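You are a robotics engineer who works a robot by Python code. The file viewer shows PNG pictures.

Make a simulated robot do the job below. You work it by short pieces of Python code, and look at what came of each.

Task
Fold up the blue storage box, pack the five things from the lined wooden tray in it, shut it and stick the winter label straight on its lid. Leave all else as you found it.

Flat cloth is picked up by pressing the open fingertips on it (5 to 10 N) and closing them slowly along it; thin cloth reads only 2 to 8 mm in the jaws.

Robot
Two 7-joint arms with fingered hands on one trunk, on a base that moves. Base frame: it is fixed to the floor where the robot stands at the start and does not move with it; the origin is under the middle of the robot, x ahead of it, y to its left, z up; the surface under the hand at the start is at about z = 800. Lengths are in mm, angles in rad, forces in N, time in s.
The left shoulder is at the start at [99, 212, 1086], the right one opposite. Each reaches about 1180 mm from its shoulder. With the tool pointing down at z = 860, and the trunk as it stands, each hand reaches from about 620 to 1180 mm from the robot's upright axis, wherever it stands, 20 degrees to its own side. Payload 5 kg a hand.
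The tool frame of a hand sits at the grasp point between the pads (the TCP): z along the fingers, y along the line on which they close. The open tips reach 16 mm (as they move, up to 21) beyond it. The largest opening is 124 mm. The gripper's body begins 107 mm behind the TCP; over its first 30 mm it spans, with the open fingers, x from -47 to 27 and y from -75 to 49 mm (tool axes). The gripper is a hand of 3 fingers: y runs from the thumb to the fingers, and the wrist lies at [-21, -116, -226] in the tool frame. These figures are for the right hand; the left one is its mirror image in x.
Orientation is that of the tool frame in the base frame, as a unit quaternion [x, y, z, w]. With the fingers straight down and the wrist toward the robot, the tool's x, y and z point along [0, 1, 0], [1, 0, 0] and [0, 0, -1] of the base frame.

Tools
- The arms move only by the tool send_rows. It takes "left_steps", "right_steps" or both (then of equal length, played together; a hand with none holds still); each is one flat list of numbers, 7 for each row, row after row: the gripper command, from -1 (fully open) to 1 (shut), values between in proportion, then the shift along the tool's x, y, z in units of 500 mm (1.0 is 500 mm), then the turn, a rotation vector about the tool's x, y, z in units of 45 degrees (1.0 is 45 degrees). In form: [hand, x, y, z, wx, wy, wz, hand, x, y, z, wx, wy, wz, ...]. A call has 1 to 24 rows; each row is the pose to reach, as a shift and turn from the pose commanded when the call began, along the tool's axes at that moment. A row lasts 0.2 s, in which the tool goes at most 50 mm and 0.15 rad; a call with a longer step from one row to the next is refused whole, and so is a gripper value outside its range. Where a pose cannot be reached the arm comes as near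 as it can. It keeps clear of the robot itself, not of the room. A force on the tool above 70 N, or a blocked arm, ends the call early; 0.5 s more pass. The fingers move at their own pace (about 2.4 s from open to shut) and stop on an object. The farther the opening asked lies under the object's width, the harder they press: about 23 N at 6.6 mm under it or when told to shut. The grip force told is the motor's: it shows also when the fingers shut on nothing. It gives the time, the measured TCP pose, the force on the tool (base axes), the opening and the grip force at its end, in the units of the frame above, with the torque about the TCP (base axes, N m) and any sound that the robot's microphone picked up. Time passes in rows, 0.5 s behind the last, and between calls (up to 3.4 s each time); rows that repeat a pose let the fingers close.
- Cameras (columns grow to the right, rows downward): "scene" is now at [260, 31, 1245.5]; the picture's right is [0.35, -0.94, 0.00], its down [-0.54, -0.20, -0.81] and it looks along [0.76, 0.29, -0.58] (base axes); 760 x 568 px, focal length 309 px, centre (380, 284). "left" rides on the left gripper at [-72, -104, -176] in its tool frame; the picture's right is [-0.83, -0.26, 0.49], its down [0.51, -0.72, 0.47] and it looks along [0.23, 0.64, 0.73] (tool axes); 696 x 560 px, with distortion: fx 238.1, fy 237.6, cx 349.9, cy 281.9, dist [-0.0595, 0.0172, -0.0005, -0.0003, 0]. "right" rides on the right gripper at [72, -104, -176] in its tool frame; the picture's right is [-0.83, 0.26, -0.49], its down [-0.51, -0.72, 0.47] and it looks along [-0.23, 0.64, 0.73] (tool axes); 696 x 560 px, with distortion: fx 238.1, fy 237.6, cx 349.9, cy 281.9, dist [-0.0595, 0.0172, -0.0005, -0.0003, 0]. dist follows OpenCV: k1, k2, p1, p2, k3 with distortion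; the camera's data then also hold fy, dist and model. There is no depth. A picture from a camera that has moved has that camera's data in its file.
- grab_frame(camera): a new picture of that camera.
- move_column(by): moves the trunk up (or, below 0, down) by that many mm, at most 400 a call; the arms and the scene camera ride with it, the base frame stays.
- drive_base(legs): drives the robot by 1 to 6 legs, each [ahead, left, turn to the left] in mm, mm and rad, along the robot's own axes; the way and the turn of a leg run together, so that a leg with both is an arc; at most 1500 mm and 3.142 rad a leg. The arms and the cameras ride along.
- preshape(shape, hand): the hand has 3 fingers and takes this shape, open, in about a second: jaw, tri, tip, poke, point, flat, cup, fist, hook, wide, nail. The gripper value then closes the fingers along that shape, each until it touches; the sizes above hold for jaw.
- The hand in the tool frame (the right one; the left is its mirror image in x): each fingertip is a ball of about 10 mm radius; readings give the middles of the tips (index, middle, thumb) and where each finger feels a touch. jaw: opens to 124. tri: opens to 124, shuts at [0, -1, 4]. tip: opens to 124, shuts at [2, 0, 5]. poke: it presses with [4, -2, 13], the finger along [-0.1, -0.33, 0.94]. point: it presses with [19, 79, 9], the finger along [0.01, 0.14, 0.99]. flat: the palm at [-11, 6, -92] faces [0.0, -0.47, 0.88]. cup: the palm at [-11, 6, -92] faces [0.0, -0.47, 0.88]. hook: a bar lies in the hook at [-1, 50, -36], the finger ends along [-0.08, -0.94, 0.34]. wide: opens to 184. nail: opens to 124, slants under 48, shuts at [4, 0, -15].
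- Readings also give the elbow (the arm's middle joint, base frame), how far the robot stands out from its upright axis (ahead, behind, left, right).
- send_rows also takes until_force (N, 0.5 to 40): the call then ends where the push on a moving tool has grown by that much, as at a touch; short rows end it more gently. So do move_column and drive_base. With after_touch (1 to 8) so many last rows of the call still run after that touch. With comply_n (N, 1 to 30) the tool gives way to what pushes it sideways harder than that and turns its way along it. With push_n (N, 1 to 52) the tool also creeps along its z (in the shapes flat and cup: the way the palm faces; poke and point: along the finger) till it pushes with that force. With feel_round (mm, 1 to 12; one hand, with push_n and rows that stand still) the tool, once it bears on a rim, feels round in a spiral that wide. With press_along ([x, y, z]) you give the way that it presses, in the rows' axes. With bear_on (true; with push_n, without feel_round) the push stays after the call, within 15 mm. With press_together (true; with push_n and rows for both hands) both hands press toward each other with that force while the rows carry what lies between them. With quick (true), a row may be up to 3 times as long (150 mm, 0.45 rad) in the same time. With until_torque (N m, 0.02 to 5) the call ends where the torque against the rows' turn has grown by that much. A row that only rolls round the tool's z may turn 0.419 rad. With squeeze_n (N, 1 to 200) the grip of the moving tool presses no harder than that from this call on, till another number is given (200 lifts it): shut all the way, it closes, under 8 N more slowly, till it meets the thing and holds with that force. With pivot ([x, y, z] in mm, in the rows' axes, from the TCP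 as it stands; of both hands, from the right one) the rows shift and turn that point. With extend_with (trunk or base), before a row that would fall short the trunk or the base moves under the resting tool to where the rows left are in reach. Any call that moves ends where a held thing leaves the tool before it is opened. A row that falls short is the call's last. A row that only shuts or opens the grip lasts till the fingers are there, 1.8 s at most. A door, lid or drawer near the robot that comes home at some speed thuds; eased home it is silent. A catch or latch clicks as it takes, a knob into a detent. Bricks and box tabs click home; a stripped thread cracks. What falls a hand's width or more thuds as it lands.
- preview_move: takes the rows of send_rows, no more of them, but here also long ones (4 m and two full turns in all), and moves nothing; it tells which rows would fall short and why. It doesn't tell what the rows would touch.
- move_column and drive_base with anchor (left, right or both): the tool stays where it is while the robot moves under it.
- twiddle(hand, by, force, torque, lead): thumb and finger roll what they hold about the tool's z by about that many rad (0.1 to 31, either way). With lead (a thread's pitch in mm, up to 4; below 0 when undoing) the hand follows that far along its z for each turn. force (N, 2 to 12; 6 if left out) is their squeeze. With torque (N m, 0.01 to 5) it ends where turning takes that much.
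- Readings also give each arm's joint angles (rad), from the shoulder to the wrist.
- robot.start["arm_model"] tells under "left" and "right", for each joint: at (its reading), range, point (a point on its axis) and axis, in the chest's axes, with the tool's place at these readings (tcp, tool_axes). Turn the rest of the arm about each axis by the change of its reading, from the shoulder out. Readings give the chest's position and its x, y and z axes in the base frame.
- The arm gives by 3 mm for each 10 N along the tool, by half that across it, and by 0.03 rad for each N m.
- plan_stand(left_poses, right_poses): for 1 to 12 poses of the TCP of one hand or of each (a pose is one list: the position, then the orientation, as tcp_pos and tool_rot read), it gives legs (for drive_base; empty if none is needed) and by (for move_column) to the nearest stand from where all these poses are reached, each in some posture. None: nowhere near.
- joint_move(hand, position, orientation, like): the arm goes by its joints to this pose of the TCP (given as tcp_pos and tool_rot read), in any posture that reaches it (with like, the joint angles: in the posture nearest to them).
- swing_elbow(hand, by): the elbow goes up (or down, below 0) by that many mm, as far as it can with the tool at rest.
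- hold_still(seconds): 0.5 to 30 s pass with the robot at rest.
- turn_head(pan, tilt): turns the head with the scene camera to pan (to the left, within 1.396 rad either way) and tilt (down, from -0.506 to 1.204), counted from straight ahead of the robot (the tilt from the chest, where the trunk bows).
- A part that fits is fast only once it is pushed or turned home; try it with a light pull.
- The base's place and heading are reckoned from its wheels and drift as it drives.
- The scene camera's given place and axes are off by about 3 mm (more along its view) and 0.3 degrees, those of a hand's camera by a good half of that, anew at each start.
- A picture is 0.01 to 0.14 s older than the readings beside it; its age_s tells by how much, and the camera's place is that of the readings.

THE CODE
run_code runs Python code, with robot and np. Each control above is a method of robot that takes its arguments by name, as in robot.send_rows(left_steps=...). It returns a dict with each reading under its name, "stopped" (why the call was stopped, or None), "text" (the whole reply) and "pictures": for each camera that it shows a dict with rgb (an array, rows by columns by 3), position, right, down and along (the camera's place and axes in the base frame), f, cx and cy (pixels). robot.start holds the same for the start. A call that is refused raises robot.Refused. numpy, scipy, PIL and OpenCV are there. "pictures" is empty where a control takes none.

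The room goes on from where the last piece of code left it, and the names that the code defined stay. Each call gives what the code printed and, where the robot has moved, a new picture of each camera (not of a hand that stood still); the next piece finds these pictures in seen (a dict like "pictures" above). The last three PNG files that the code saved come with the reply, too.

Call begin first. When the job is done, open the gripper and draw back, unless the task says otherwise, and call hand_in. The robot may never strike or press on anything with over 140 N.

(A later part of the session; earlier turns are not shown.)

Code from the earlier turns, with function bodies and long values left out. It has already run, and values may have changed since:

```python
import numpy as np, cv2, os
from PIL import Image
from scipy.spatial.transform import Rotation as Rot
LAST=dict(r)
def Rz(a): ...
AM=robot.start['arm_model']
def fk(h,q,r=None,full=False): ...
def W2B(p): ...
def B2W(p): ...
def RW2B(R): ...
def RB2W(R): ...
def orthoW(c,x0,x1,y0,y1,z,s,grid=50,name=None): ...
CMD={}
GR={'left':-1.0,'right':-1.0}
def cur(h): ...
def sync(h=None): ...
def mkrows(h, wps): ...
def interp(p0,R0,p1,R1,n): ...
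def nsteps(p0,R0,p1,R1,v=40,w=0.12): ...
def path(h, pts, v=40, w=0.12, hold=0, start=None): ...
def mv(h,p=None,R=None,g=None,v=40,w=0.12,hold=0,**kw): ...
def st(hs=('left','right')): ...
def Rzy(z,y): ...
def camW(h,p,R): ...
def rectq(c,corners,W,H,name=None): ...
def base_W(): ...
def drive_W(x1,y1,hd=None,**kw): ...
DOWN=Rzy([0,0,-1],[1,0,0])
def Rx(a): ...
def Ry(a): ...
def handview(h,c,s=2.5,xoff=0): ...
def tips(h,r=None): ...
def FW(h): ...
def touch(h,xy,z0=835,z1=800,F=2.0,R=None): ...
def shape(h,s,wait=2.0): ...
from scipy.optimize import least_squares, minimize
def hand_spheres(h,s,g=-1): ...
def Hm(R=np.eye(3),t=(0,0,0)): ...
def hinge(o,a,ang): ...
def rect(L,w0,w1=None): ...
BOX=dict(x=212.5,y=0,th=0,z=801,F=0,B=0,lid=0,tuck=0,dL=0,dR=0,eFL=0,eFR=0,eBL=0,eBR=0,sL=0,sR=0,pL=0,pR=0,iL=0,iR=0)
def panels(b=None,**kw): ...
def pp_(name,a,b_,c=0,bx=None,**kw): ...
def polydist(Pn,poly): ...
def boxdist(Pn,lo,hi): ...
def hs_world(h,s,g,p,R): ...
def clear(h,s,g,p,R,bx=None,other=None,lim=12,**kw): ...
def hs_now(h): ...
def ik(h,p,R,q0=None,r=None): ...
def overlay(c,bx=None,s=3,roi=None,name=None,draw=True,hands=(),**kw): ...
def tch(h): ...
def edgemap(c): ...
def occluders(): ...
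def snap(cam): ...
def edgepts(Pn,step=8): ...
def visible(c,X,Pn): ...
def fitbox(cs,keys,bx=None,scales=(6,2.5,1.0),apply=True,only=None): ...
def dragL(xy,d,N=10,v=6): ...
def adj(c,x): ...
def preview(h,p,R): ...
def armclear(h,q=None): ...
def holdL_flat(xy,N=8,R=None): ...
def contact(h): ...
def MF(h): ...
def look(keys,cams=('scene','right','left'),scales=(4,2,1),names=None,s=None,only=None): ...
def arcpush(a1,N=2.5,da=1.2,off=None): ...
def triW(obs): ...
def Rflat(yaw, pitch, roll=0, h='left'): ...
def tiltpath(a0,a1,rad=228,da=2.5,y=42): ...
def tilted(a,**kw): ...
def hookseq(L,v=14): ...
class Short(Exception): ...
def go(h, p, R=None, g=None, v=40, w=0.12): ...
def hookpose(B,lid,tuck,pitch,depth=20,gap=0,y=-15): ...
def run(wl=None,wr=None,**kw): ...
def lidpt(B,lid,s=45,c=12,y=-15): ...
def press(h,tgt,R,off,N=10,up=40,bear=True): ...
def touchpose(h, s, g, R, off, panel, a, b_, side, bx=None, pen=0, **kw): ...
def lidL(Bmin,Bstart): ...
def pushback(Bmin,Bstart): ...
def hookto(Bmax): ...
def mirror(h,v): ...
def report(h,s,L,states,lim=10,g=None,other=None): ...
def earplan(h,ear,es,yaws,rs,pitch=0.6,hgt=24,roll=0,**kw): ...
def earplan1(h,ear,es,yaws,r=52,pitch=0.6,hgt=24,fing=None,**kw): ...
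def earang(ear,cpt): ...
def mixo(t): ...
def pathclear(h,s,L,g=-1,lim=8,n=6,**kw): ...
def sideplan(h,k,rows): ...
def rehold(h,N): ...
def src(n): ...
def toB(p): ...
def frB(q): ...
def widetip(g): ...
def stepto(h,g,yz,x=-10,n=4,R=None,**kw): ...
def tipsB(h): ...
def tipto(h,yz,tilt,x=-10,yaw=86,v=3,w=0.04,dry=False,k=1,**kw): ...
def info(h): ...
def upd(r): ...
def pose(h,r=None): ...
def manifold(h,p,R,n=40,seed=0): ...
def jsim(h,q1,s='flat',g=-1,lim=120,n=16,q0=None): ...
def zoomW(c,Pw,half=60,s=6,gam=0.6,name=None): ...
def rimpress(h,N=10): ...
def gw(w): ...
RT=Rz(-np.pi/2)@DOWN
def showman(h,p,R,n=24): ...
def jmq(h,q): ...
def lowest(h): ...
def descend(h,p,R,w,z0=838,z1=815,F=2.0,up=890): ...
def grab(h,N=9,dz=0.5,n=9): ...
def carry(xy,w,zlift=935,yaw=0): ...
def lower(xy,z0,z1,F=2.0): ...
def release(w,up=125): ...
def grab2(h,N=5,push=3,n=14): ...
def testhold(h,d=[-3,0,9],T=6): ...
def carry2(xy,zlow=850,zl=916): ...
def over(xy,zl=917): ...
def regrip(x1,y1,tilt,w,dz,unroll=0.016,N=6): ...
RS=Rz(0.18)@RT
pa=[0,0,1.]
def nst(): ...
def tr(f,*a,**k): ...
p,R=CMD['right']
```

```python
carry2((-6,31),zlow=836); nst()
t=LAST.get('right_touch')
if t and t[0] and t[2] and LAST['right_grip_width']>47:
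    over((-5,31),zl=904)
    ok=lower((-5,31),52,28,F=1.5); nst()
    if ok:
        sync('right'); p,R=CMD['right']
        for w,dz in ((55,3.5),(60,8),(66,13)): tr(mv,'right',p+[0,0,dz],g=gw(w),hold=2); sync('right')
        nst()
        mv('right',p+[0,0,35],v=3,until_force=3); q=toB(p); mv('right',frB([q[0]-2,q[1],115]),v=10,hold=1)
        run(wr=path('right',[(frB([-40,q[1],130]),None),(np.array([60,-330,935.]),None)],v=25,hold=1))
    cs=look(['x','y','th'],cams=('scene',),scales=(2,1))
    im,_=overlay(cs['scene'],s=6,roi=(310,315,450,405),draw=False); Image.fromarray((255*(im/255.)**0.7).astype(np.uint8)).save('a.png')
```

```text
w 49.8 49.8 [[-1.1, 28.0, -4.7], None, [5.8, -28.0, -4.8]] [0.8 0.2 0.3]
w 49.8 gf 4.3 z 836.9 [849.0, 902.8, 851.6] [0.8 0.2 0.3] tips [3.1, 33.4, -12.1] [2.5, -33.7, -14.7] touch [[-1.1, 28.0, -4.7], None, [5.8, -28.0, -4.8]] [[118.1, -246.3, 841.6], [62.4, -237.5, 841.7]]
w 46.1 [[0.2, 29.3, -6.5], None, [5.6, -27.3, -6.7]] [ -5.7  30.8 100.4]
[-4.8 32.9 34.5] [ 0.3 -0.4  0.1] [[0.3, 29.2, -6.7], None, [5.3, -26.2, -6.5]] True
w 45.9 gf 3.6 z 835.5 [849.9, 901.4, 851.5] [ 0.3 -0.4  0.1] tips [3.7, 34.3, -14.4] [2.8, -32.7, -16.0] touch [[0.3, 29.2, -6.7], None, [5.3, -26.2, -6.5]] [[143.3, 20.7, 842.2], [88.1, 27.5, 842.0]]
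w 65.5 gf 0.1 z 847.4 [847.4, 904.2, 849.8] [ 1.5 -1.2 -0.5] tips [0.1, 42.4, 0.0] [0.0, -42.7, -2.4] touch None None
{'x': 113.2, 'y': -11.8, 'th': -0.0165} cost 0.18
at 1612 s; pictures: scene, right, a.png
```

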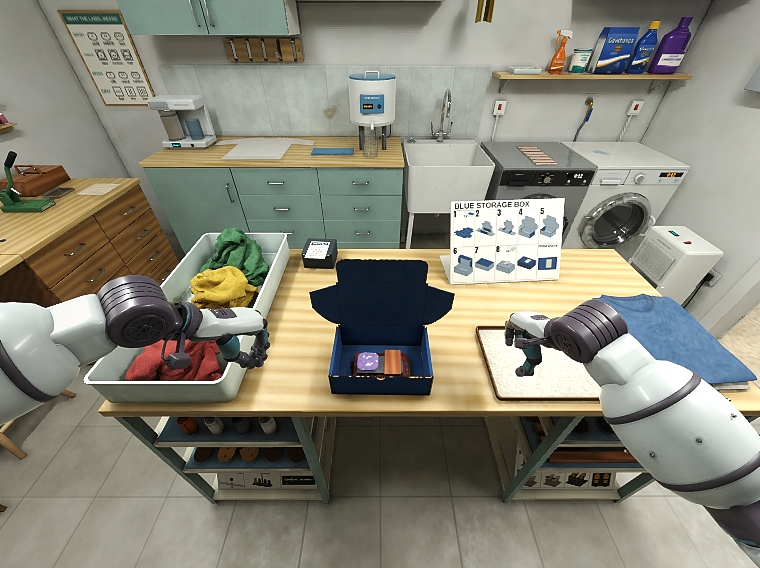

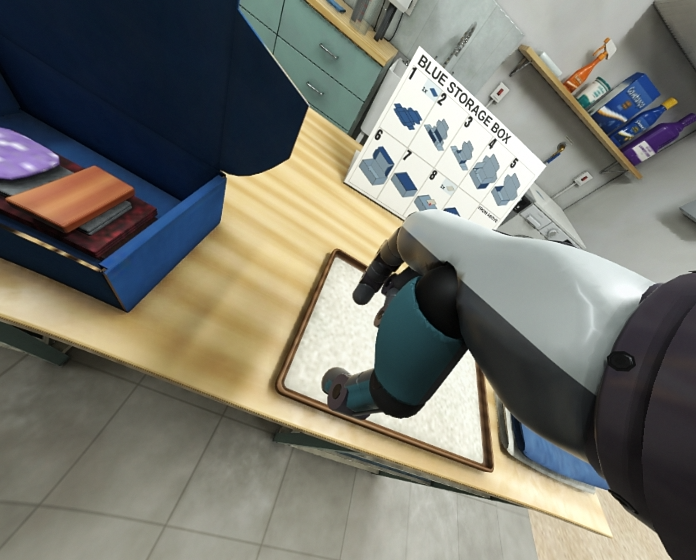

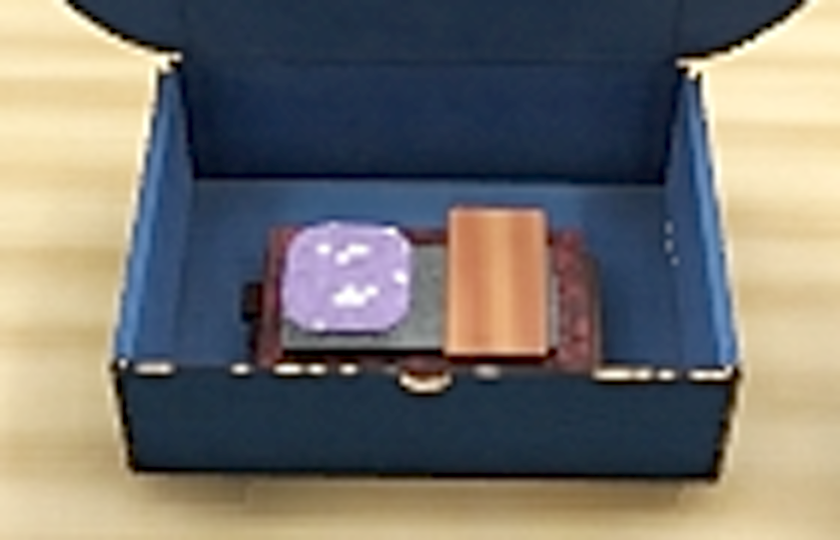

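```python
shape('right','jaw',1.0)
go('right',np.array([60,-290,1010.]),Rz(0.45)@DOWN,g=gw(30),v=25)
cs=look(['x','y','th','F','B','lid','tuck','dL','dR'],cams=('scene','right'),scales=(3,1.5,1))
def tuckplan(ts,a=62,lead=lambda t:10-0.15*t,lam=lambda t:13*min(1,t/38.)):
    L=[];S=[];t0=BOX['tuck']
    for t in ts:
        stt=dict(tuck=t,lid=BOX['lid']+lam(max(0,t-t0))); P=pp_('tuck',a,0,**stt)
        ang=np.radians(BOX['B']-90+stt['lid']+t+lead(t)); R=Rz(BOX['th'])@Ry(-ang)@DOWN
        L.append((P-R@[0,0,4.5],R,1)); S.append(stt)
    return L,S
LT,ST=tuckplan([BOX['tuck'],15,25,38,52,66,80,92,102],lead=lambda t:10-0.25*t)
report('right','jaw',LT,ST,lim=20)
```

```text
{'x': 115.9, 'y': -9.7, 'th': -0.0089, 'F': 90.0, 'B': 88.7, 'lid': 2.0, 'tuck': 4.8, 'dL': -4.1, 'dR': -5.4} cost 0.25
{'tuck': np.float64(4.800285099777301), 'lid': np.float64(1.9664118362099294)} [ 191.8  -10.4 1113. ] ik 0.0 m 0.34 6 {} {'tuck': (-1.2, 'idx3')}
{'tuck': 15, 'lid': np.float64(5.455787986286116)} [ 166.7  -10.1 1109.2] ik 0.0 m 0.42 4 {} {'tuck': (-1.2, 'mid3')}
{'tuck': 25, 'lid': np.float64(8.876840617865062)} [ 143.3   -9.9 1101.4] ik 0.0 m 0.34 4 {} {'tuck': (-1.2, 'idx3')}
{'tuck': 38, 'lid': np.float64(13.324209038917694)} [ 115.9   -9.7 1086.1] ik 0.0 m 0.32 4 {} {'tuck': (-1.2, 'mid3')}
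{'tuck': 52, 'lid': np.float64(14.966411836209929)} [ 101.9   -9.6 1070. ] ik 0.0 m 0.38 4 {} {'tuck': (-1.2, 'mid3')}
{'tuck': 66, 'lid': np.float64(14.966411836209929)} [  97.1   -9.5 1054.8] ik 0.0 m 0.48 4 {} {'tuck': (-1.3, 'mid3')}
{'tuck': 80, 'lid': np.float64(14.966411836209929)} [  96.1   -9.5 1038.9] ik 0.0 m 0.61 4 {} {'tuck': (-1.4, 'idx3')}
{'tuck': 92, 'lid': np.float64(14.966411836209929)} [  98.2   -9.5 1025.4] ik 0.0 m 0.74 6 {'table': 83} {'tuck': (-1.6, 'mid3')}
{'tuck': 102, 'lid': np.float64(14.966411836209929)} [ 102.1   -9.6 1014.7] ik 0.0 m 0.63 6 {'table': 42} {'tuck': (-1.7, 'idx3')}
at 1617 s; pictures: scene, right, a.png, b.png
```

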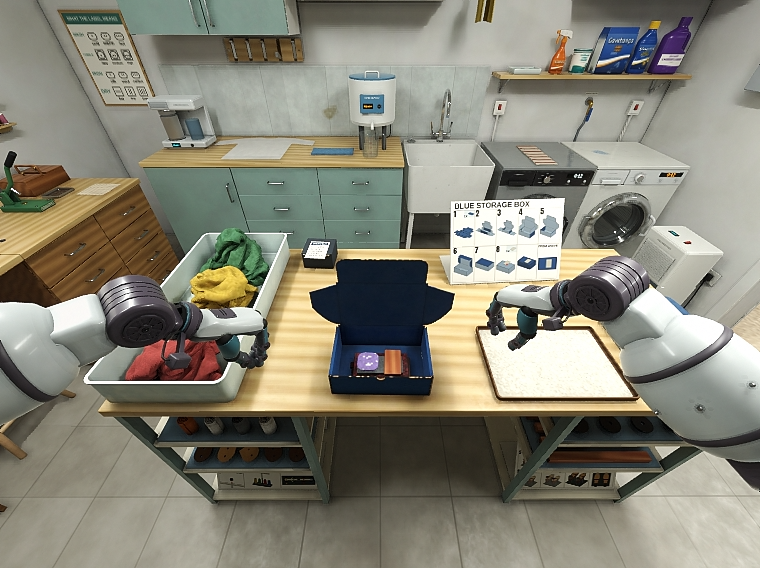

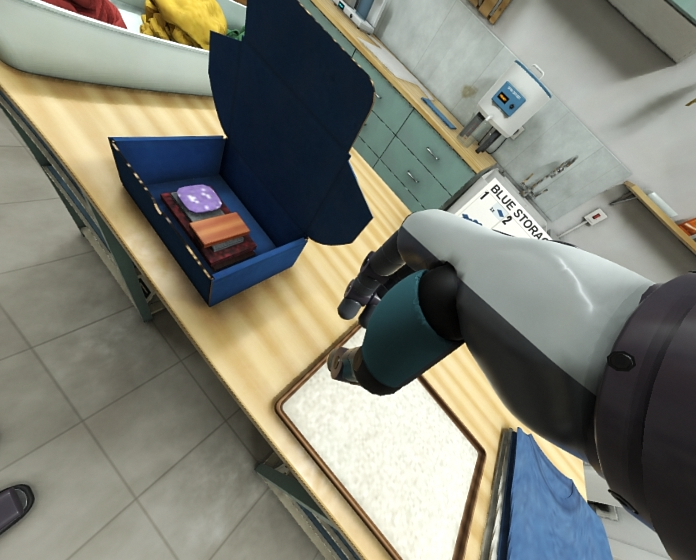

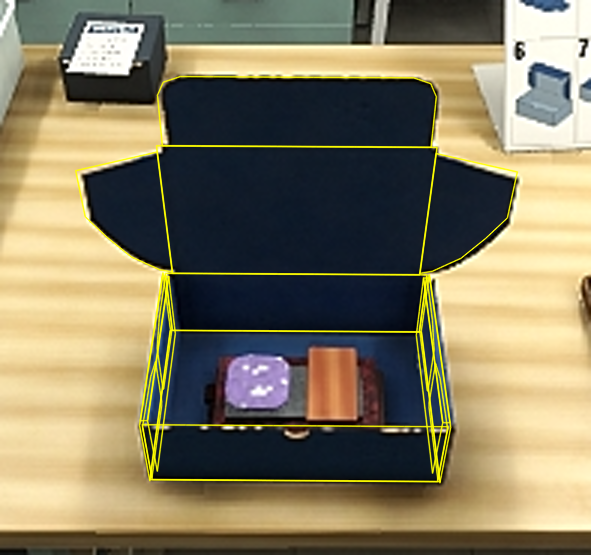

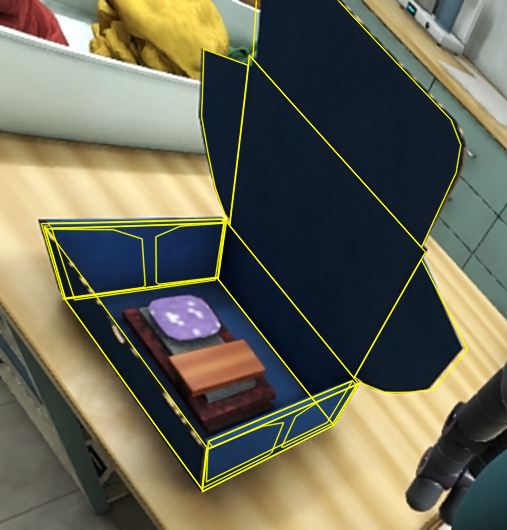

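```python
p0,R0,_=LT[0]
way=[CMD['right'],(np.array([110,-200,1120.]),R0),(p0-R0[:,2]*55+[-10,0,0],R0),(p0-R0[:,2]*40,R0)]
print(pathclear('right','jaw',way,g=gw(30),lim=15))
run(wr=path('right',way[1:3],v=20,w=0.08)); go('right',*way[3],v=10)
r=mv('right',p0,v=3,until_force=2,hold=2); go('right',p0); st(['right'])
cs=look(['lid','tuck'],cams=('scene','right','left'),scales=(2,1))
```

```text
{}
right: p=[ 191.8  -10.5 1113.4] err=0.4/0.004 z=[0.25, -0.0, -0.97] y=[0.97, -0.01, 0.25] F=[-0.6 -1.3  0.2] w=31.0 gf=0.0 jaw elb=[-178.4 -330.2 1046.7]
{'lid': 2.1, 'tuck': 3.2} cost 0.41
at 1627 s; pictures: scene, right, a.png, b.png, c.png
```

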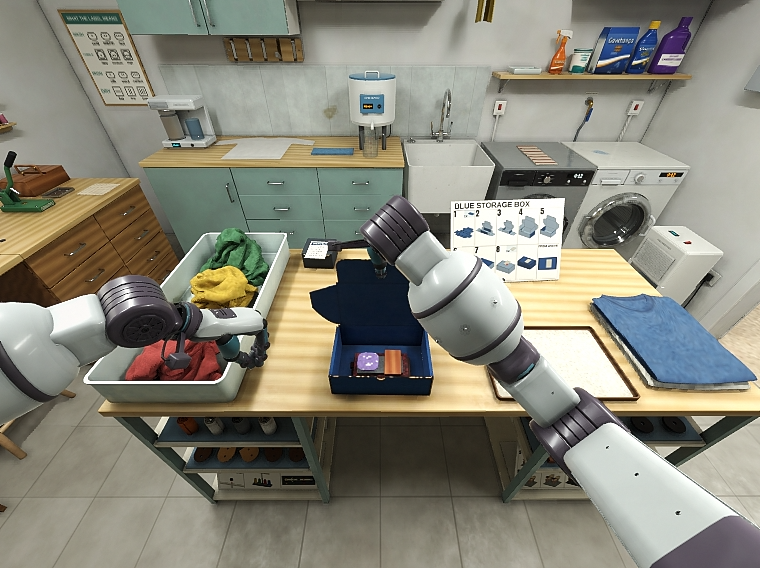

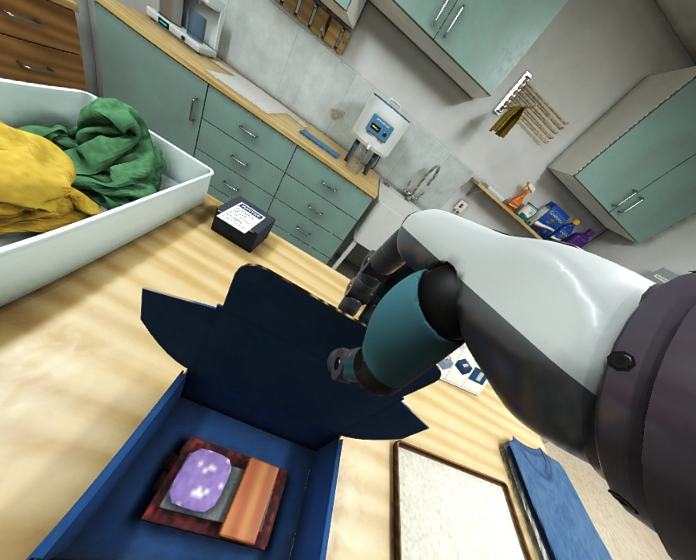

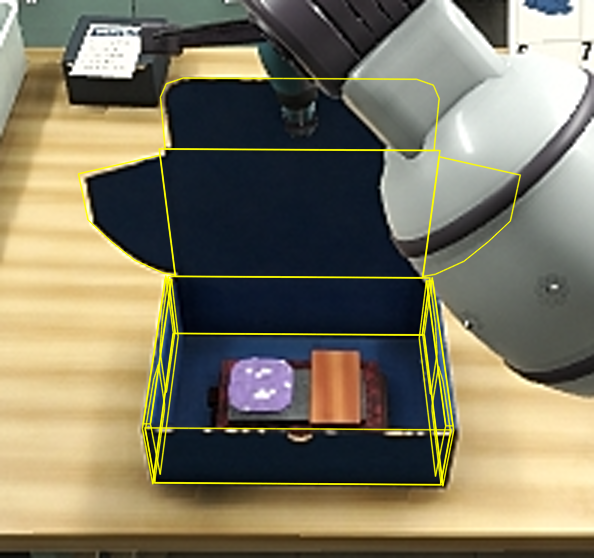

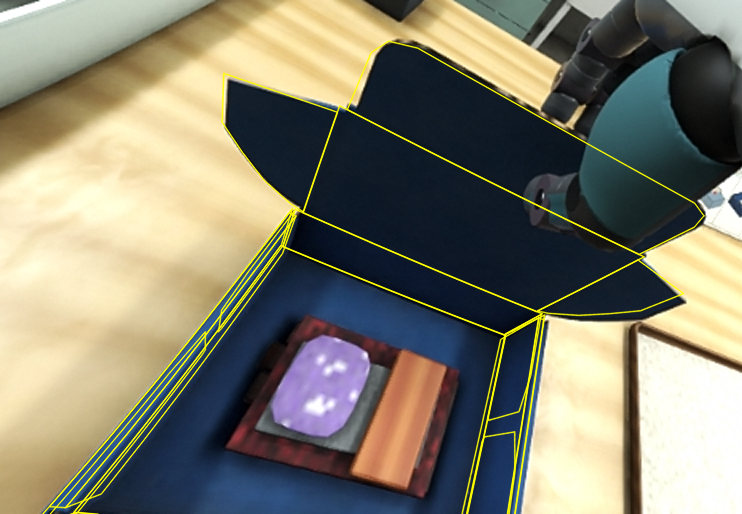

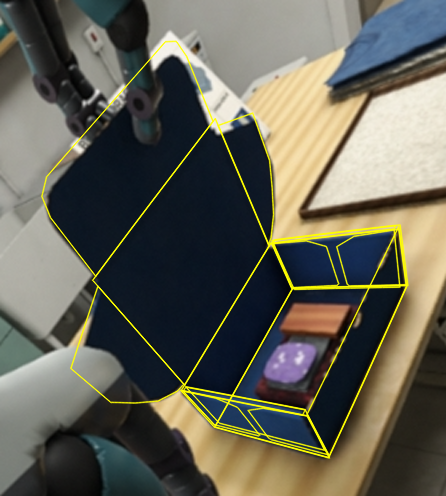

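```python
mv('right',g=1,hold=8,squeeze_n=14); print(LAST['right_grip_width'],LAST['right_grip_force'],LAST.get('right_touch'),FW('right'))
t=LAST.get('right_touch')
if t and t[2] and (t[0] or t[1]):
    for i in (1,2,3,4):
        r=run(wr=path('right',LT[i:i+1],v=4,w=0.04,hold=1)); print(ST[i]['tuck'],FW('right'),LAST['right_grip_width'],LAST.get('right_touch'))
        if np.linalg.norm(FW('right'))>14: break
    BOX.update(ST[i])
cs=look(['x','y','th','B','lid','tuck'],cams=('scene','right'),scales=(3,1.5,1))
```

```text
0.3 14.0 [[9.1, -0.2, 6.1], [-14.8, 1.3, 3.0], [-0.6, -3.0, 5.5]] [-0.2 -0.2 -0.9]
15 [1.  0.6 1.1] 0.3 [[9.0, 0.8, 3.7], [-15.5, 1.6, 2.1], [0.5, -2.7, 4.7]]
25 [-1.2  0.4  5. ] 0.3 [[8.4, 1.0, 4.2], [-16.5, 0.7, 2.4], [-0.1, -1.0, 4.6]]
38 [-3.5 -0.6  9.2] 0.3 [[8.2, 1.9, 3.8], [-14.9, 2.3, 2.0], [0.4, -1.7, 4.3]]
52 [-3.6  1.8  9. ] 0.3 [[8.3, 1.9, 5.4], [-14.6, 1.6, 3.0], [0.9, -1.2, 4.3]]
{'x': 118.8, 'y': -12.9, 'th': -0.0075, 'B': 90.5, 'lid': 22.3, 'tuck': 33.6} cost 0.3
at 1638 s; pictures: scene, right, a.png, b.png
```

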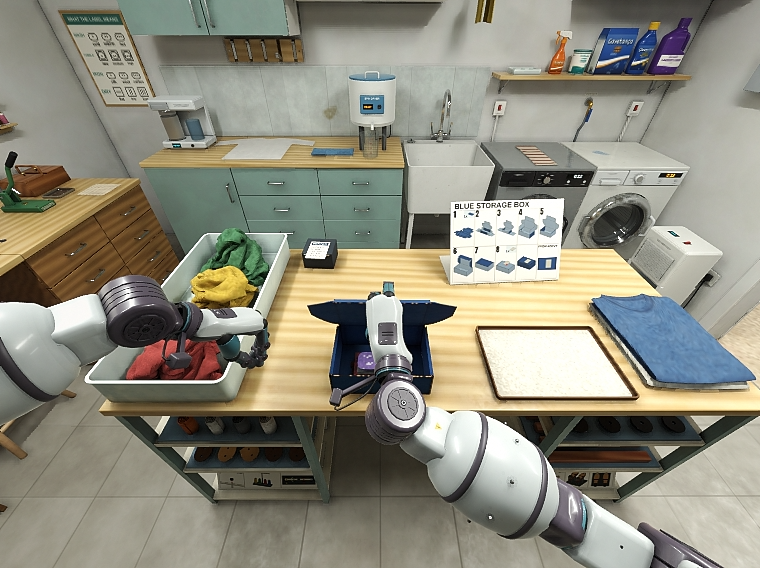

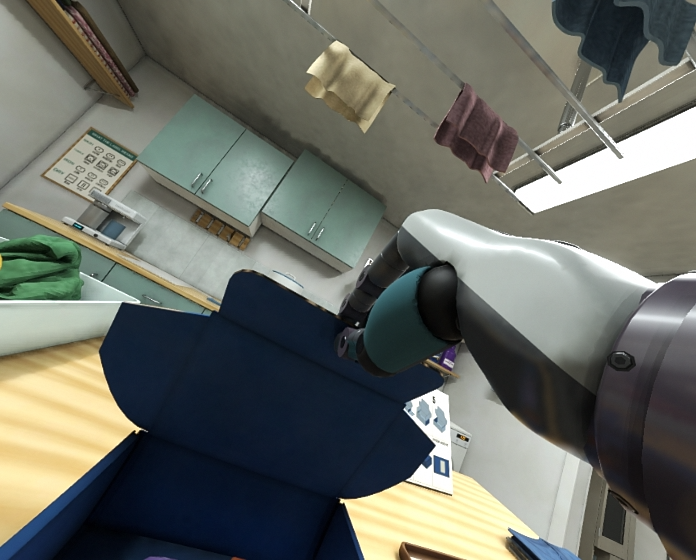

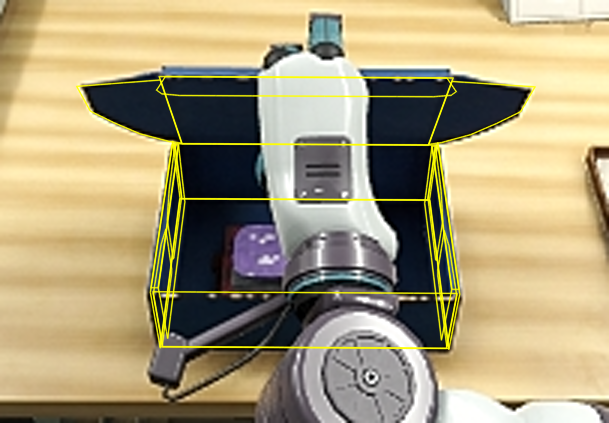

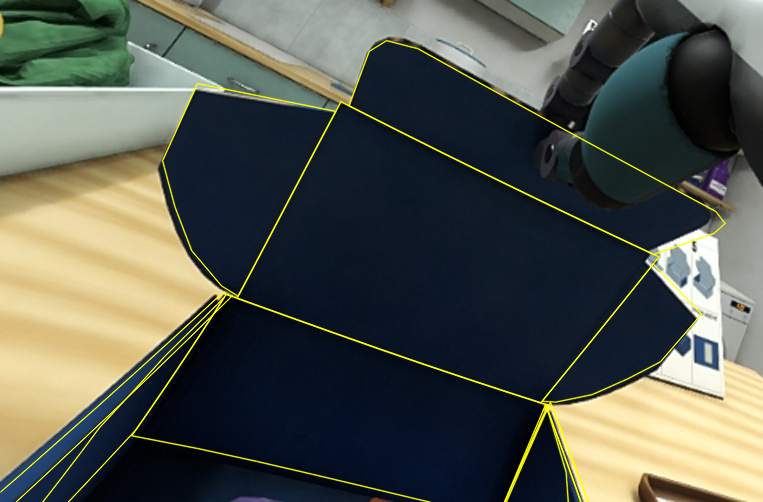

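```python
for i in (5,6,7):
    r=run(wr=path('right',LT[i:i+1],v=4,w=0.04,hold=1)); print(ST[i]['tuck'],FW('right'),LAST['right_grip_width'],LAST.get('right_touch'),armclear('right'))
    if np.linalg.norm(FW('right'))>14: break
BOX.update(lid=16,tuck=85)
cs=look(['x','y','th','B','lid','tuck'],cams=('scene','right'),scales=(4,2,1))
p,R=cur('right'); T=panels()['tuck'][0]; print((p+R@[0,0,4.5]-T[:3,3])@T[:3,:3]); st(['right'])
```

```text
66 [-3.2  0.8  6.6] 0.3 [[6.8, 0.8, 6.1], [-14.4, 1.8, 4.0], [-0.2, -2.1, 3.0]] {}
80 [-2.3  0.1  4.6] 0.3 [[6.5, 0.6, 6.2], [-14.9, 1.6, 5.2], [0.1, -2.6, 3.3]] {}
92 [-1.4 -0.4  4. ] 0.3 [[7.0, 0.8, 6.3], [-14.9, 1.0, 4.7], [-0.1, -2.7, 3.5]] {'table': 82}
{'x': 118.8, 'y': -12.8, 'th': -0.0027, 'B': 84.0, 'lid': 23.7, 'tuck': 86.9} cost 0.33
[60.5  2.9 -2.7]
right: p=[  97.4   -9.8 1025.9] err=1.0/0.009 z=[1.0, -0.0, 0.05] y=[-0.05, -0.0, 1.0] F=[-1.4 -0.4  4. ] w=0.3 gf=13.9 jaw elb=[-352.2 -406.2  959.2]
['right_touch: [[7.0, 0.8, 6.3], [-14.9, 1.0, 4.7], [-0.1, -2.7, 3.5]]']
at 1642 s; pictures: scene, right, a.png, b.png
```

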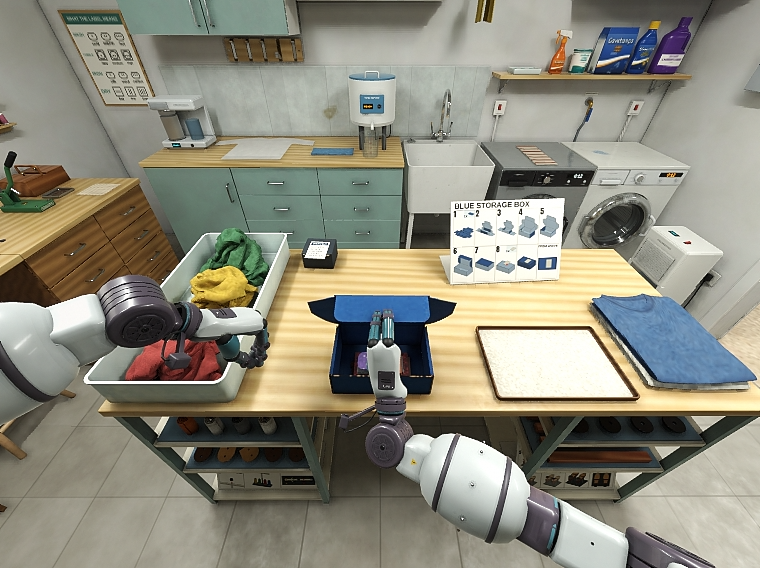

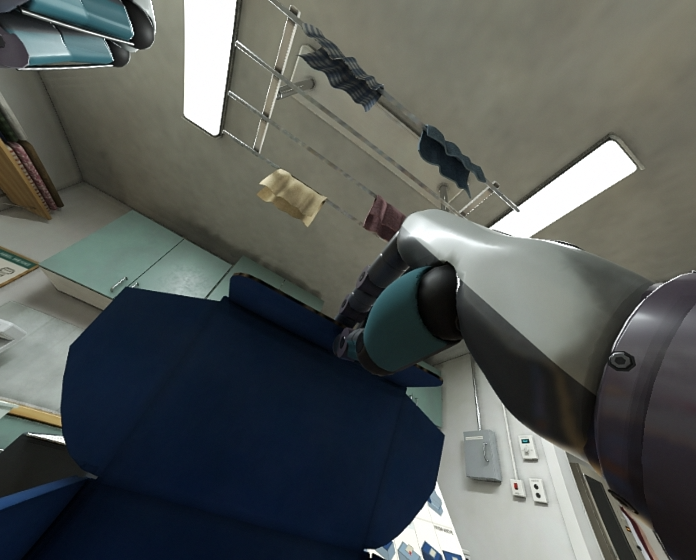

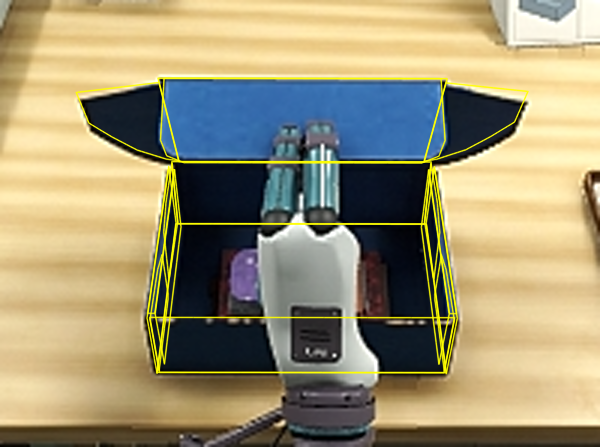

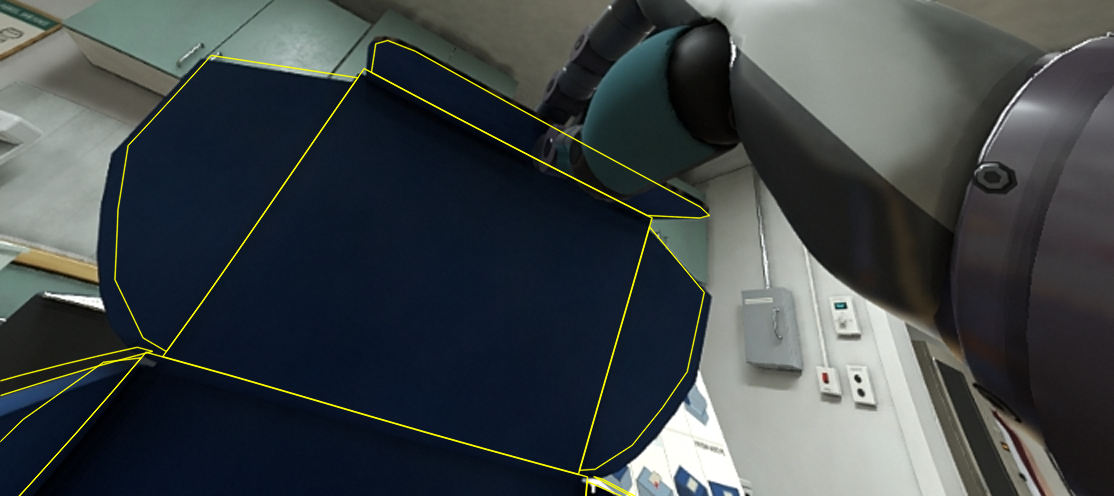

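```python
r=run(wr=path('right',LT[8:9],v=4,w=0.04,hold=5)); print(FW('right'),armclear('right'))
BOX.update(B=89.5,lid=17,tuck=98)
cs={k:snap(k) for k in ('scene','right')}; fitbox(list(cs.values()),['x','y','th','lid','tuck'],scales=(3,1.5,1))
BK=dict(BOX); BOX.update(lid=2,tuck=5)
LB,SB=tuckplan([90,80,72,66,60,55],lead=lambda t:10-0.25*t,lam=lambda t:np.interp(t+5,[60,100],[1,13]))
for (p,R,g),s_ in zip(LB,SB):
    run(wr=path('right',[(p,R)],v=4,w=0.04,hold=4)); F=MF('right'); print(s_,F,LAST.get('right_touch'))
    if F[2]<0.6: break
BOX.update(s_)
```

```text
[-2.1  0.2  3.2] {'table': 41}
{'x': 120.4, 'y': -12.6, 'th': -0.0054, 'lid': 16.7, 'tuck': 99.5} cost 0.31
{'tuck': 90, 'lid': np.float64(12.0)} [-0.4  1.9  2.7] [[7.8, 0.8, 5.9], [-13.7, 1.5, 4.8], [0.0, -2.9, 3.1]]
{'tuck': 80, 'lid': np.float64(9.0)} [-0.1  0.2  1.9] [[6.6, 0.4, 6.3], [-15.6, 0.5, 5.2], [0.8, -2.6, 3.0]]
{'tuck': 72, 'lid': np.float64(6.6)} [0.3 0.5 0.8] [[6.1, -0.1, 6.0], [-14.2, 0.7, 4.9], [-0.5, -3.8, 3.1]]
{'tuck': 66, 'lid': np.float64(4.8)} [0.4 0.3 0.3] [[6.5, 0.4, 5.9], [-15.2, 0.2, 5.2], [-0.2, -2.8, 3.5]]
at 1651 s; pictures: scene, right
```

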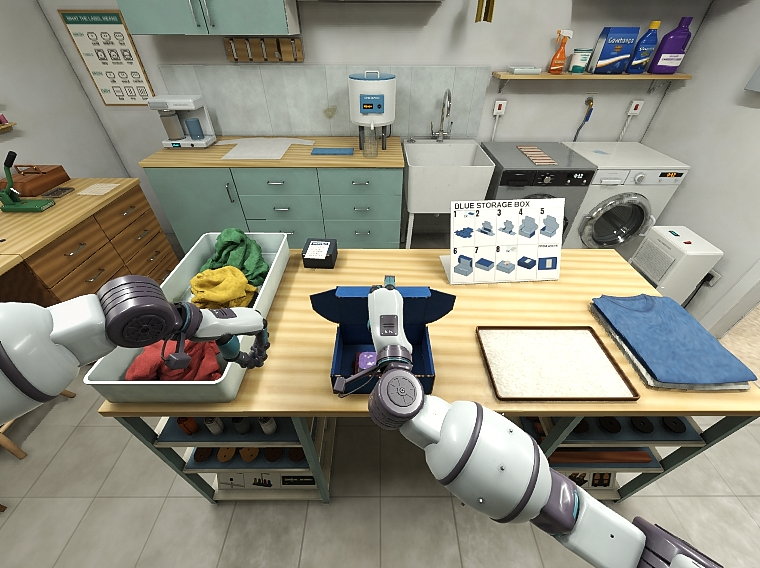

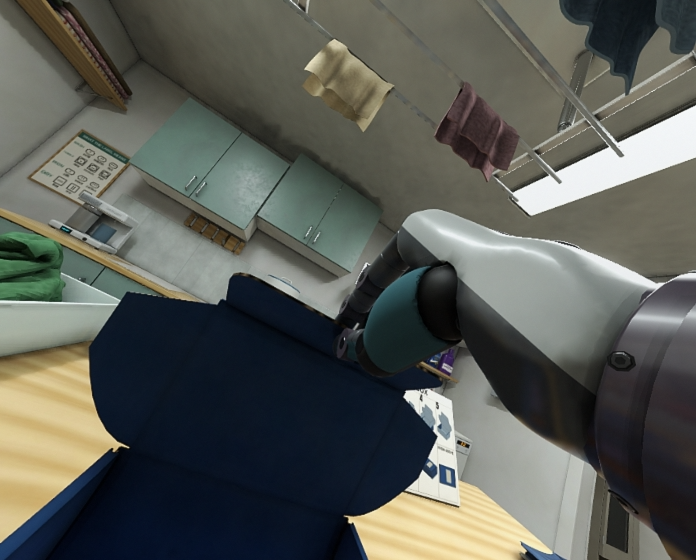

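```python
mv('right',g=gw(34),hold=5); p,R=CMD['right']
mv('right',p-R[:,2]*50,v=6)
run(wr=path('right',[(np.array([40,-290,1050.]),Rz(0.45)@Ry(-0.5)@DOWN)],v=20,w=0.07))
go('right',np.array([60,-290,1010.]),Rz(0.45)@DOWN,v=20,w=0.08)
BOX.update(x=120,y=-12.5,lid=4,tuck=66,B=89.5)
cs=look(['x','y','th','F','B','lid','tuck','dL','dR'],cams=('scene','right'),scales=(4,2,1))
```

```text
{'x': 121.1, 'y': -15.3, 'th': -0.0071, 'F': 87.9, 'B': 88.4, 'lid': 7.7, 'tuck': 62.4, 'dL': -2.4, 'dR': -0.2} cost 0.23
at 1662 s; pictures: scene, right, a.png, b.png
```

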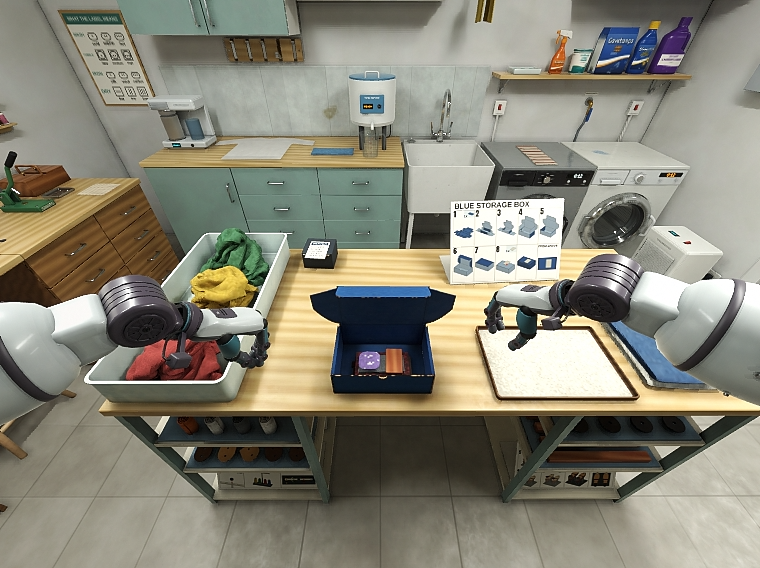

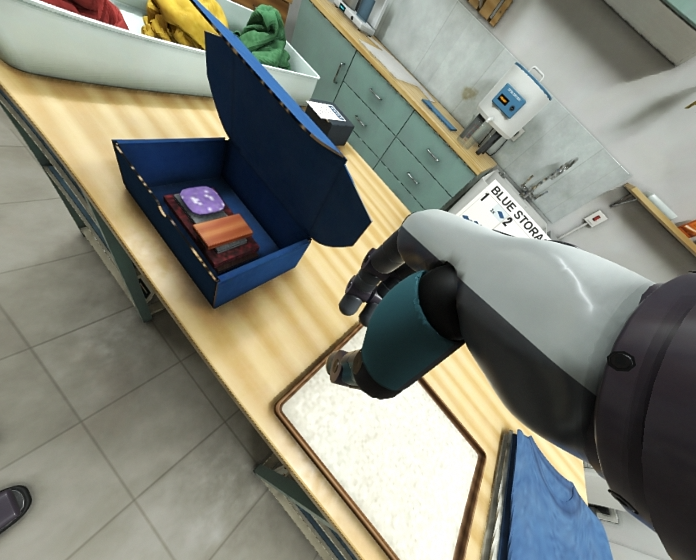

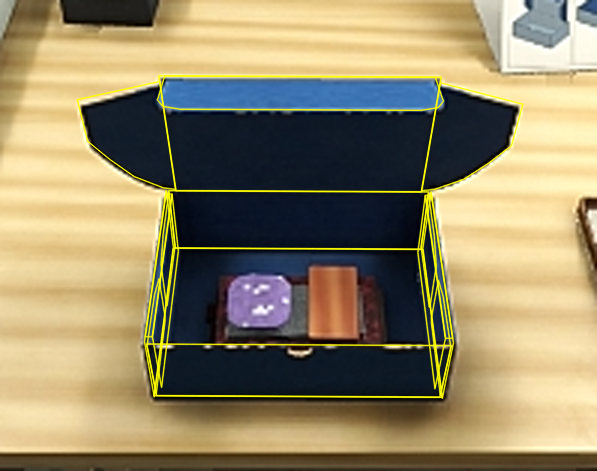

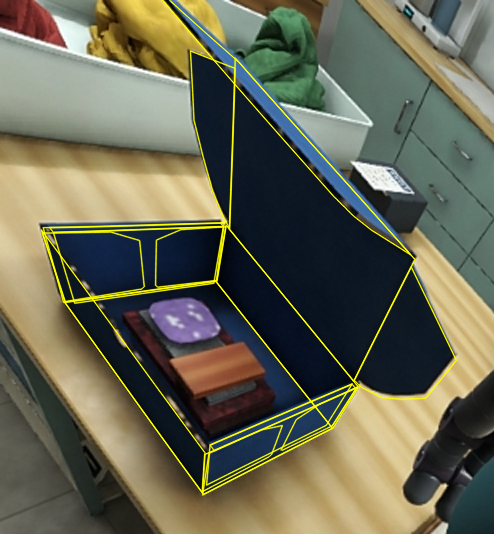

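```python
def dustpose(h,d,lam,phi,beta,a=60,s=114,bx=None):
    sg=1 if h=='left' else -1; nm='dL' if h=='left' else 'dR'
    stt={'dL':d,'dR':d,'lid':lam}; P=pp_(nm,a,-sg*s,bx=bx,**stt)
    f,b=np.radians(phi),np.radians(beta); Q=Rz((bx or BOX)['th'])
    R=Q@Rzy([np.sin(f)*np.cos(b),-sg*np.cos(f)*np.cos(b),-np.sin(b)],[np.cos(f),sg*np.sin(f),0])
    return P-R@[0,0,4.5],R,stt
l0=BOX['lid']
DROWS=[(0,l0,12,20),(8,l0+2,28,20),(20,l0+2,36,20),(35,l0+2,45,20),(50,l0+2,54,20),(65,l0+2,62,20),(80,l0+2,68,20),(94,l0+2,72,20),(94,22,72,20),(94,35,72,20),(93,46,72,20),(92,54,72,22)]
for h in ('right','left'):
    o='left' if h=='right' else 'right'; q=None; print(h)
    for row in DROWS:
        p,R,stt=dustpose(h,*row); p2,R2,_=dustpose(o,*row)
        q,e,el,wr=ik(h,p,R,q); rg=np.array(AM[h]['range']); m=np.minimum(q-rg[:,0],rg[:,1]-q)
        print(row[:2],p,'ik',round(e,1),'m',round(m.min(),2),m.argmin()+1,np.round(el).tolist(),armclear(h,q),clear(h,'tip',1,p,R,other=hs_world(o,'tip',1,p2,R2),lim=16,**stt))
```

```text
right
(0, np.float64(7.701725955807385)) [ 192.2 -198.9  999.9] ik 0.0 m 0.78 4 [-358.0, -590.0, 1113.0] {} {'dR': (-0.9, 'th3')}
(8, np.float64(9.701725955807385)) [ 178.9 -197.8  998.2] ik 0.0 m 0.6 4 [-444.0, -453.0, 960.0] {} {'dR': (-1.3, 'th3')}
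(20, np.float64(9.701725955807385)) [ 166.4 -194.4  996.5] ik 0.0 m 0.52 4 [-473.0, -380.0, 922.0] {} {'dR': (-1.1, 'th3')}
(35, np.float64(9.701725955807385)) [ 152.2 -186.6  994.5] ik 0.0 m 0.45 4 [-499.0, -290.0, 897.0] {} {'dR': (-0.9, 'th3')}
(50, np.float64(9.701725955807385)) [ 140.4 -175.5  992.9] ik 0.0 m 0.35 2 [-519.0, -192.0, 892.0] {} {'dR': (-0.8, 'th3')}
(65, np.float64(9.701725955807385)) [ 131.8 -161.7  991.7] ik 0.0 m 0.15 2 [-531.0, -100.0, 906.0] {} {'dR': (-1.0, 'idx3')}
(80, np.float64(9.701725955807385)) [ 127.1 -146.3  991.1] ik 0.0 m 0.05 2 [-538.0, -51.0, 922.0] {} {'dR': (-1.9, 'idx3')}
(94, np.float64(9.701725955807385)) [ 126.3 -131.4  990.9] ik 0.0 m 0.05 2 [-541.0, -49.0, 923.0] {} {'dR': (-3.2, 'idx3')}
(94, 22) [ 105.8 -131.3  972.5] ik 0.0 m 0.05 2 [-567.0, -48.0, 925.0] {} {'dR': (-3.3, 'idx3')}
(94, 35) [  88.9 -131.2  948.7] ik 0.0 m 0.05 2 [-590.0, -48.0, 929.0] {} {'dR': (-3.3, 'idx3')}
(93, 46) [  79.1 -132.1  926.1] ik 0.0 m 0.05 2 [-603.0, -49.0, 931.0] {} {'tuck': (10.1, 'th1'), 'dR': (-3.2, 'idx3')}
(92, 54) [  74.8 -133.1  908.7] ik 0.0 m 0.05 2 [-607.0, -50.0, 931.0] {} {'F': (13.8, 'mid2'), 'sR': (12.0, 'mid2'), 'pR': (12.1, 'mid2'), 'iR': (14.1, 'th3'), 'tuck': (-3.3, 'th1'), 'dR': (-3.1, 'idx3')}
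left
(0, np.float64(7.701725955807385)) [194.8 167.4 999.9] ik 0.0 m 0.77 4 [-356.0, 560.0, 1084.0] {'basket': 88} {'dL': (-0.9, 'th3')}
(8, np.float64(9.701725955807385)) [181.5 166.5 998.2] ik 0.0 m 0.6 4 [-436.0, 429.0, 952.0] {} {'dL': (-1.3, 'th3')}
(20, np.float64(9.701725955807385)) [168.9 163.2 996.5] ik 0.0 m 0.52 4 [-466.0, 356.0, 917.0] {} {'dL': (-1.1, 'th3')}
(35, np.float64(9.701725955807385)) [154.6 155.6 994.5] ik 0.0 m 0.45 4 [-495.0, 266.0, 895.0] {} {'dL': (-0.9, 'th3')}
(50, np.float64(9.701725955807385)) [142.6 144.6 992.9] ik 0.0 m 0.32 2 [-517.0, 169.0, 893.0] {} {'dL': (-0.8, 'th3')}
(65, np.float64(9.701725955807385)) [133.9 131.  991.7] ik 0.0 m 0.12 2 [-531.0, 77.0, 910.0] {} {'dL': (-1.0, 'idx3')}
(80, np.float64(9.701725955807385)) [128.9 115.7 991.1] ik 0.0 m 0.05 2 [-540.0, 42.0, 922.0] {} {'dL': (-1.9, 'idx3')}
(94, np.float64(9.701725955807385)) [128.  100.8 990.9] ik 0.0 m 0.05 2 [-541.0, 39.0, 923.0] {} {'dL': (-3.2, 'idx3')}
(94, 22) [107.5 101.  972.5] ik 0.0 m 0.05 2 [-567.0, 39.0, 926.0] {} {'dL': (-3.3, 'idx3')}
(94, 35) [ 90.6 101.1 948.7] ik 0.0 m 0.05 2 [-590.0, 40.0, 929.0] {} {'dL': (-3.3, 'idx3')}
(93, 46) [ 80.7 102.2 926.1] ik 0.0 m 0.05 2 [-603.0, 40.0, 932.0] {} {'tuck': (10.1, 'th1'), 'dL': (-3.2, 'idx3')}
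(92, 54) [ 76.5 103.3 908.7] ik 0.0 m 0.05 2 [-607.0, 42.0, 932.0] {} {'F': (13.8, 'mid2'), 'sL': (12.0, 'mid2'), 'pL': (12.1, 'mid2'), 'iL': (14.1, 'th3'), 'tuck': (-3.3, 'th1'), 'dL': (-3.1, 'idx3')}
at 1662 s; pictures: none, as the robot has not moved
```

```python
def ikE(h,p,R,q0,elb,we=0.03):
    rg=np.array(AM[h]['range']); pb=W2B(p);Rb=RW2B(R); eb=W2B(np.array(elb,float))
    def f(q):
        a,b,pts,_=fk(h,q,None,True); return np.r_[(a-pb),200*Rot.from_matrix(Rb.T@b).as_rotvec(),0.3*(q-q0),we*(pts[3]-eb)]
    s=least_squares(f,np.clip(q0,rg[:,0]+.06,rg[:,1]-.06),bounds=(rg[:,0]+.05,rg[:,1]-.05))
    return s.x,float(np.linalg.norm(s.fun[:6])),B2W(fk(h,s.x,None,True)[2][3])
DROWS=[(0,l0,12,22),(8,l0+2,28,22),(20,l0+2,36,22),(35,l0+2,45,22),(50,l0+2,54,22),(65,l0+2,61,22),(80,l0+2,66,22),(94,l0+2,70,22),(94,22,70,20),(94,35,70,17),(93,45,70,14),(92,52,70,12)]
for h in ('right','left'):
    sg=1 if h=='left' else -1; o='left' if h=='right' else 'right'; q=np.array(LAST[h+'_joint angles']); print(h,q)
    for row in DROWS:
        p,R,stt=dustpose(h,*row); p2,R2,_=dustpose(o,*row)
        q,e,el=ikE(h,p,R,q,[-420,sg*480,960]); rg=np.array(AM[h]['range']); m=np.minimum(q-rg[:,0],rg[:,1]-q)
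        cl=clear(h,'tip',1,p,R,other=hs_world(o,'tip',1,p2,R2),lim=16,**stt); cl.pop('dR',0); cl.pop('dL',0)
        print(row[0],round(row[1]),'ik',round(e,1),'m',round(m.min(),2),np.round(q,1).tolist(),np.round(el).tolist(),armclear(h,q),cl)
```

```text
right [ 1.   1.2 -1.   2.1  1.  -0.9  0.5]
0 8 ik 0.0 m 0.77 [0.4, 0.6, -0.2, 1.7, 1.3, -0.7, 0.7] [-395.0, -466.0, 979.0] {} {}
8 10 ik 0.0 m 0.59 [0.3, 0.6, -0.2, 1.9, 0.6, -0.6, 1.3] [-437.0, -474.0, 974.0] {} {}
20 10 ik 0.0 m 0.51 [0.2, 0.6, -0.3, 2.0, 0.2, -0.6, 1.7] [-452.0, -479.0, 974.0] {} {}
35 10 ik 0.0 m 0.44 [0.2, 0.6, -0.4, 2.1, -0.1, -0.7, 2.1] [-455.0, -483.0, 977.0] {} {}
50 10 ik 0.0 m 0.4 [0.3, 0.6, -0.5, 2.1, -0.4, -1.0, 2.3] [-443.0, -481.0, 977.0] {} {}
65 10 ik 0.0 m 0.38 [0.3, 0.6, -0.6, 2.1, -0.5, -1.1, 2.5] [-423.0, -471.0, 974.0] {} {}
80 10 ik 0.0 m 0.39 [0.4, 0.6, -0.7, 2.1, -0.6, -1.3, 2.5] [-403.0, -456.0, 970.0] {} {}
94 10 ik 0.1 m 0.41 [0.4, 0.5, -0.8, 2.1, -0.6, -1.4, 2.6] [-383.0, -438.0, 966.0] {} {}
94 22 ik 0.1 m 0.35 [0.4, 0.6, -0.8, 2.1, -0.7, -1.4, 2.6] [-399.0, -449.0, 968.0] {} {}
94 35 ik 0.0 m 0.22 [0.3, 0.6, -0.9, 2.1, -0.8, -1.4, 2.8] [-412.0, -460.0, 970.0] {} {}
93 45 ik 0.0 m 0.1 [0.3, 0.6, -0.9, 2.0, -0.9, -1.3, 2.9] [-418.0, -465.0, 972.0] {} {}
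92 52 ik 0.1 m 0.05 [0.3, 0.6, -0.9, 2.0, -0.9, -1.3, 3.0] [-435.0, -458.0, 964.0] {} {'F': (12.1, 'mid2'), 'eFR': (13.8, 'mid2'), 'sR': (9.6, 'mid2'), 'pR': (9.6, 'mid2'), 'iR': (12.5, 'mid2'), 'tuck': (13.1, 'th1')}
left [ 0.8  1.3 -0.9  2.2  1.1 -0.9  0.2]
0 8 ik 0.0 m 0.76 [0.4, 0.6, -0.2, 1.8, 1.2, -0.7, 0.7] [-385.0, 461.0, 983.0] {'basket': 88} {}
8 10 ik 0.0 m 0.59 [0.3, 0.6, -0.3, 1.9, 0.6, -0.6, 1.4] [-425.0, 468.0, 977.0] {} {}
20 10 ik 0.0 m 0.51 [0.2, 0.6, -0.3, 2.0, 0.2, -0.6, 1.8] [-438.0, 473.0, 978.0] {} {}
35 10 ik 0.0 m 0.44 [0.2, 0.6, -0.4, 2.1, -0.2, -0.8, 2.1] [-440.0, 475.0, 979.0] {} {}
50 10 ik 0.0 m 0.4 [0.3, 0.6, -0.6, 2.1, -0.4, -1.0, 2.4] [-427.0, 470.0, 978.0] {} {}
65 10 ik 0.0 m 0.39 [0.3, 0.6, -0.7, 2.1, -0.5, -1.2, 2.5] [-407.0, 457.0, 974.0] {} {}
80 10 ik 0.1 m 0.4 [0.4, 0.6, -0.8, 2.1, -0.6, -1.3, 2.5] [-388.0, 440.0, 970.0] {} {}
94 10 ik 0.1 m 0.42 [0.4, 0.5, -0.8, 2.1, -0.6, -1.4, 2.6] [-369.0, 421.0, 965.0] {} {}
94 22 ik 0.1 m 0.35 [0.4, 0.5, -0.9, 2.1, -0.7, -1.4, 2.7] [-385.0, 432.0, 966.0] {} {}
94 35 ik 0.1 m 0.22 [0.4, 0.6, -0.9, 2.1, -0.8, -1.4, 2.8] [-398.0, 441.0, 967.0] {} {}
93 45 ik 0.0 m 0.11 [0.4, 0.6, -1.0, 2.0, -0.9, -1.4, 2.9] [-405.0, 447.0, 969.0] {} {}
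92 52 ik 0.1 m 0.05 [0.3, 0.6, -1.0, 2.0, -0.9, -1.3, 3.0] [-420.0, 442.0, 962.0] {} {'F': (12.1, 'mid2'), 'eFL': (13.8, 'mid2'), 'sL': (9.6, 'mid2'), 'pL': (9.6, 'mid2'), 'iL': (12.5, 'mid2'), 'tuck': (13.1, 'th1')}
at 1662 s; pictures: none, as the robot has not moved
```

```python
DROWS=[(0,l0,12,22),(8,l0+2,28,22),(20,l0+2,36,22),(35,l0+2,44,22),(50,l0+2,52,22),(65,l0+2,58,22),(80,l0+2,63,22),(94,l0+2,66,22),(94,22,66,22),(94,35,66,20),(93,48,65,18)]
shape('right','tip',0.5); shape('left','tip',1.5)
W={}
for h in ('right','left'):
    p,R,_=dustpose(h,*DROWS[0]); sg=1 if h=='left' else -1
    way=[CMD[h],(p-R[:,2]*75+[-25,0,10],R),(p-R[:,2]*42,R)]
    print(h,pathclear(h,'tip',way,g=gw(40),lim=25)); W[h]=path(h,[(a,b,gw(32)) for a,b in way[1:]],v=15,w=0.07,hold=2)
run(wl=W['left'],wr=W['right']); st()
for h in W: print(LAST[h+'_joint angles'],armclear(h),LAST[h+'_fingertips'])
a={h+'_steps':mkrows(h,[(*dustpose(h,*row)[:2],GR[h]) for row in DROWS]) for h in W}
print(robot.preview_move(**a)['text'][:800])
cs=look([],cams=('scene','right','left'))
```

```text
right {'dR': (24.6, 'idx3')}
left {'dL': (22.8, 'idx3')}
left: p=[ 186.4  206.3 1014.3] err=1.8/0.007 z=[0.19, -0.91, -0.38] y=[0.98, 0.2, -0.0] F=[-0.2  0.6  0.2] w=32.7 gf=0.2 tip elb=[-348.6  609.1 1159.7]
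right: p=[ 184.9 -237.2 1017.7] err=2.3/0.003 z=[0.2, 0.91, -0.37] y=[0.98, -0.21, 0.0] F=[ 0.9 -0.5 -0.3] w=32.5 gf=0.1 tip elb=[-356.7 -627.5 1178.7]
[0.754, 1.087, -0.937, 1.758, 1.819, -0.159, 0.614] {} [[1.0, 25.7, 4.5], [-12.5, -4.2, -56.0], [-0.1, -27.0, 2.8]]
[0.703, 1.052, -0.867, 1.765, 1.628, -0.194, 0.766] {} [[-1.1, 26.3, 4.7], [12.8, -4.9, -57.2], [0.2, -26.5, 3.5]]
every row is in reach
left fingertips at the last pose, as now bent (base frame): [[1114.0, 467.0, 920.0], [1180.0, 490.0, 926.0], [1121.0, 519.0, 920.0]]
right fingertips at the last pose, as now bent (base frame): [[1024.0, 730.0, 922.0], [1089.0, 752.0, 927.0], [1062.0, 694.0, 921.0]]
at 1672 s; pictures: scene, right, left, a.png, b.png, c.png
```

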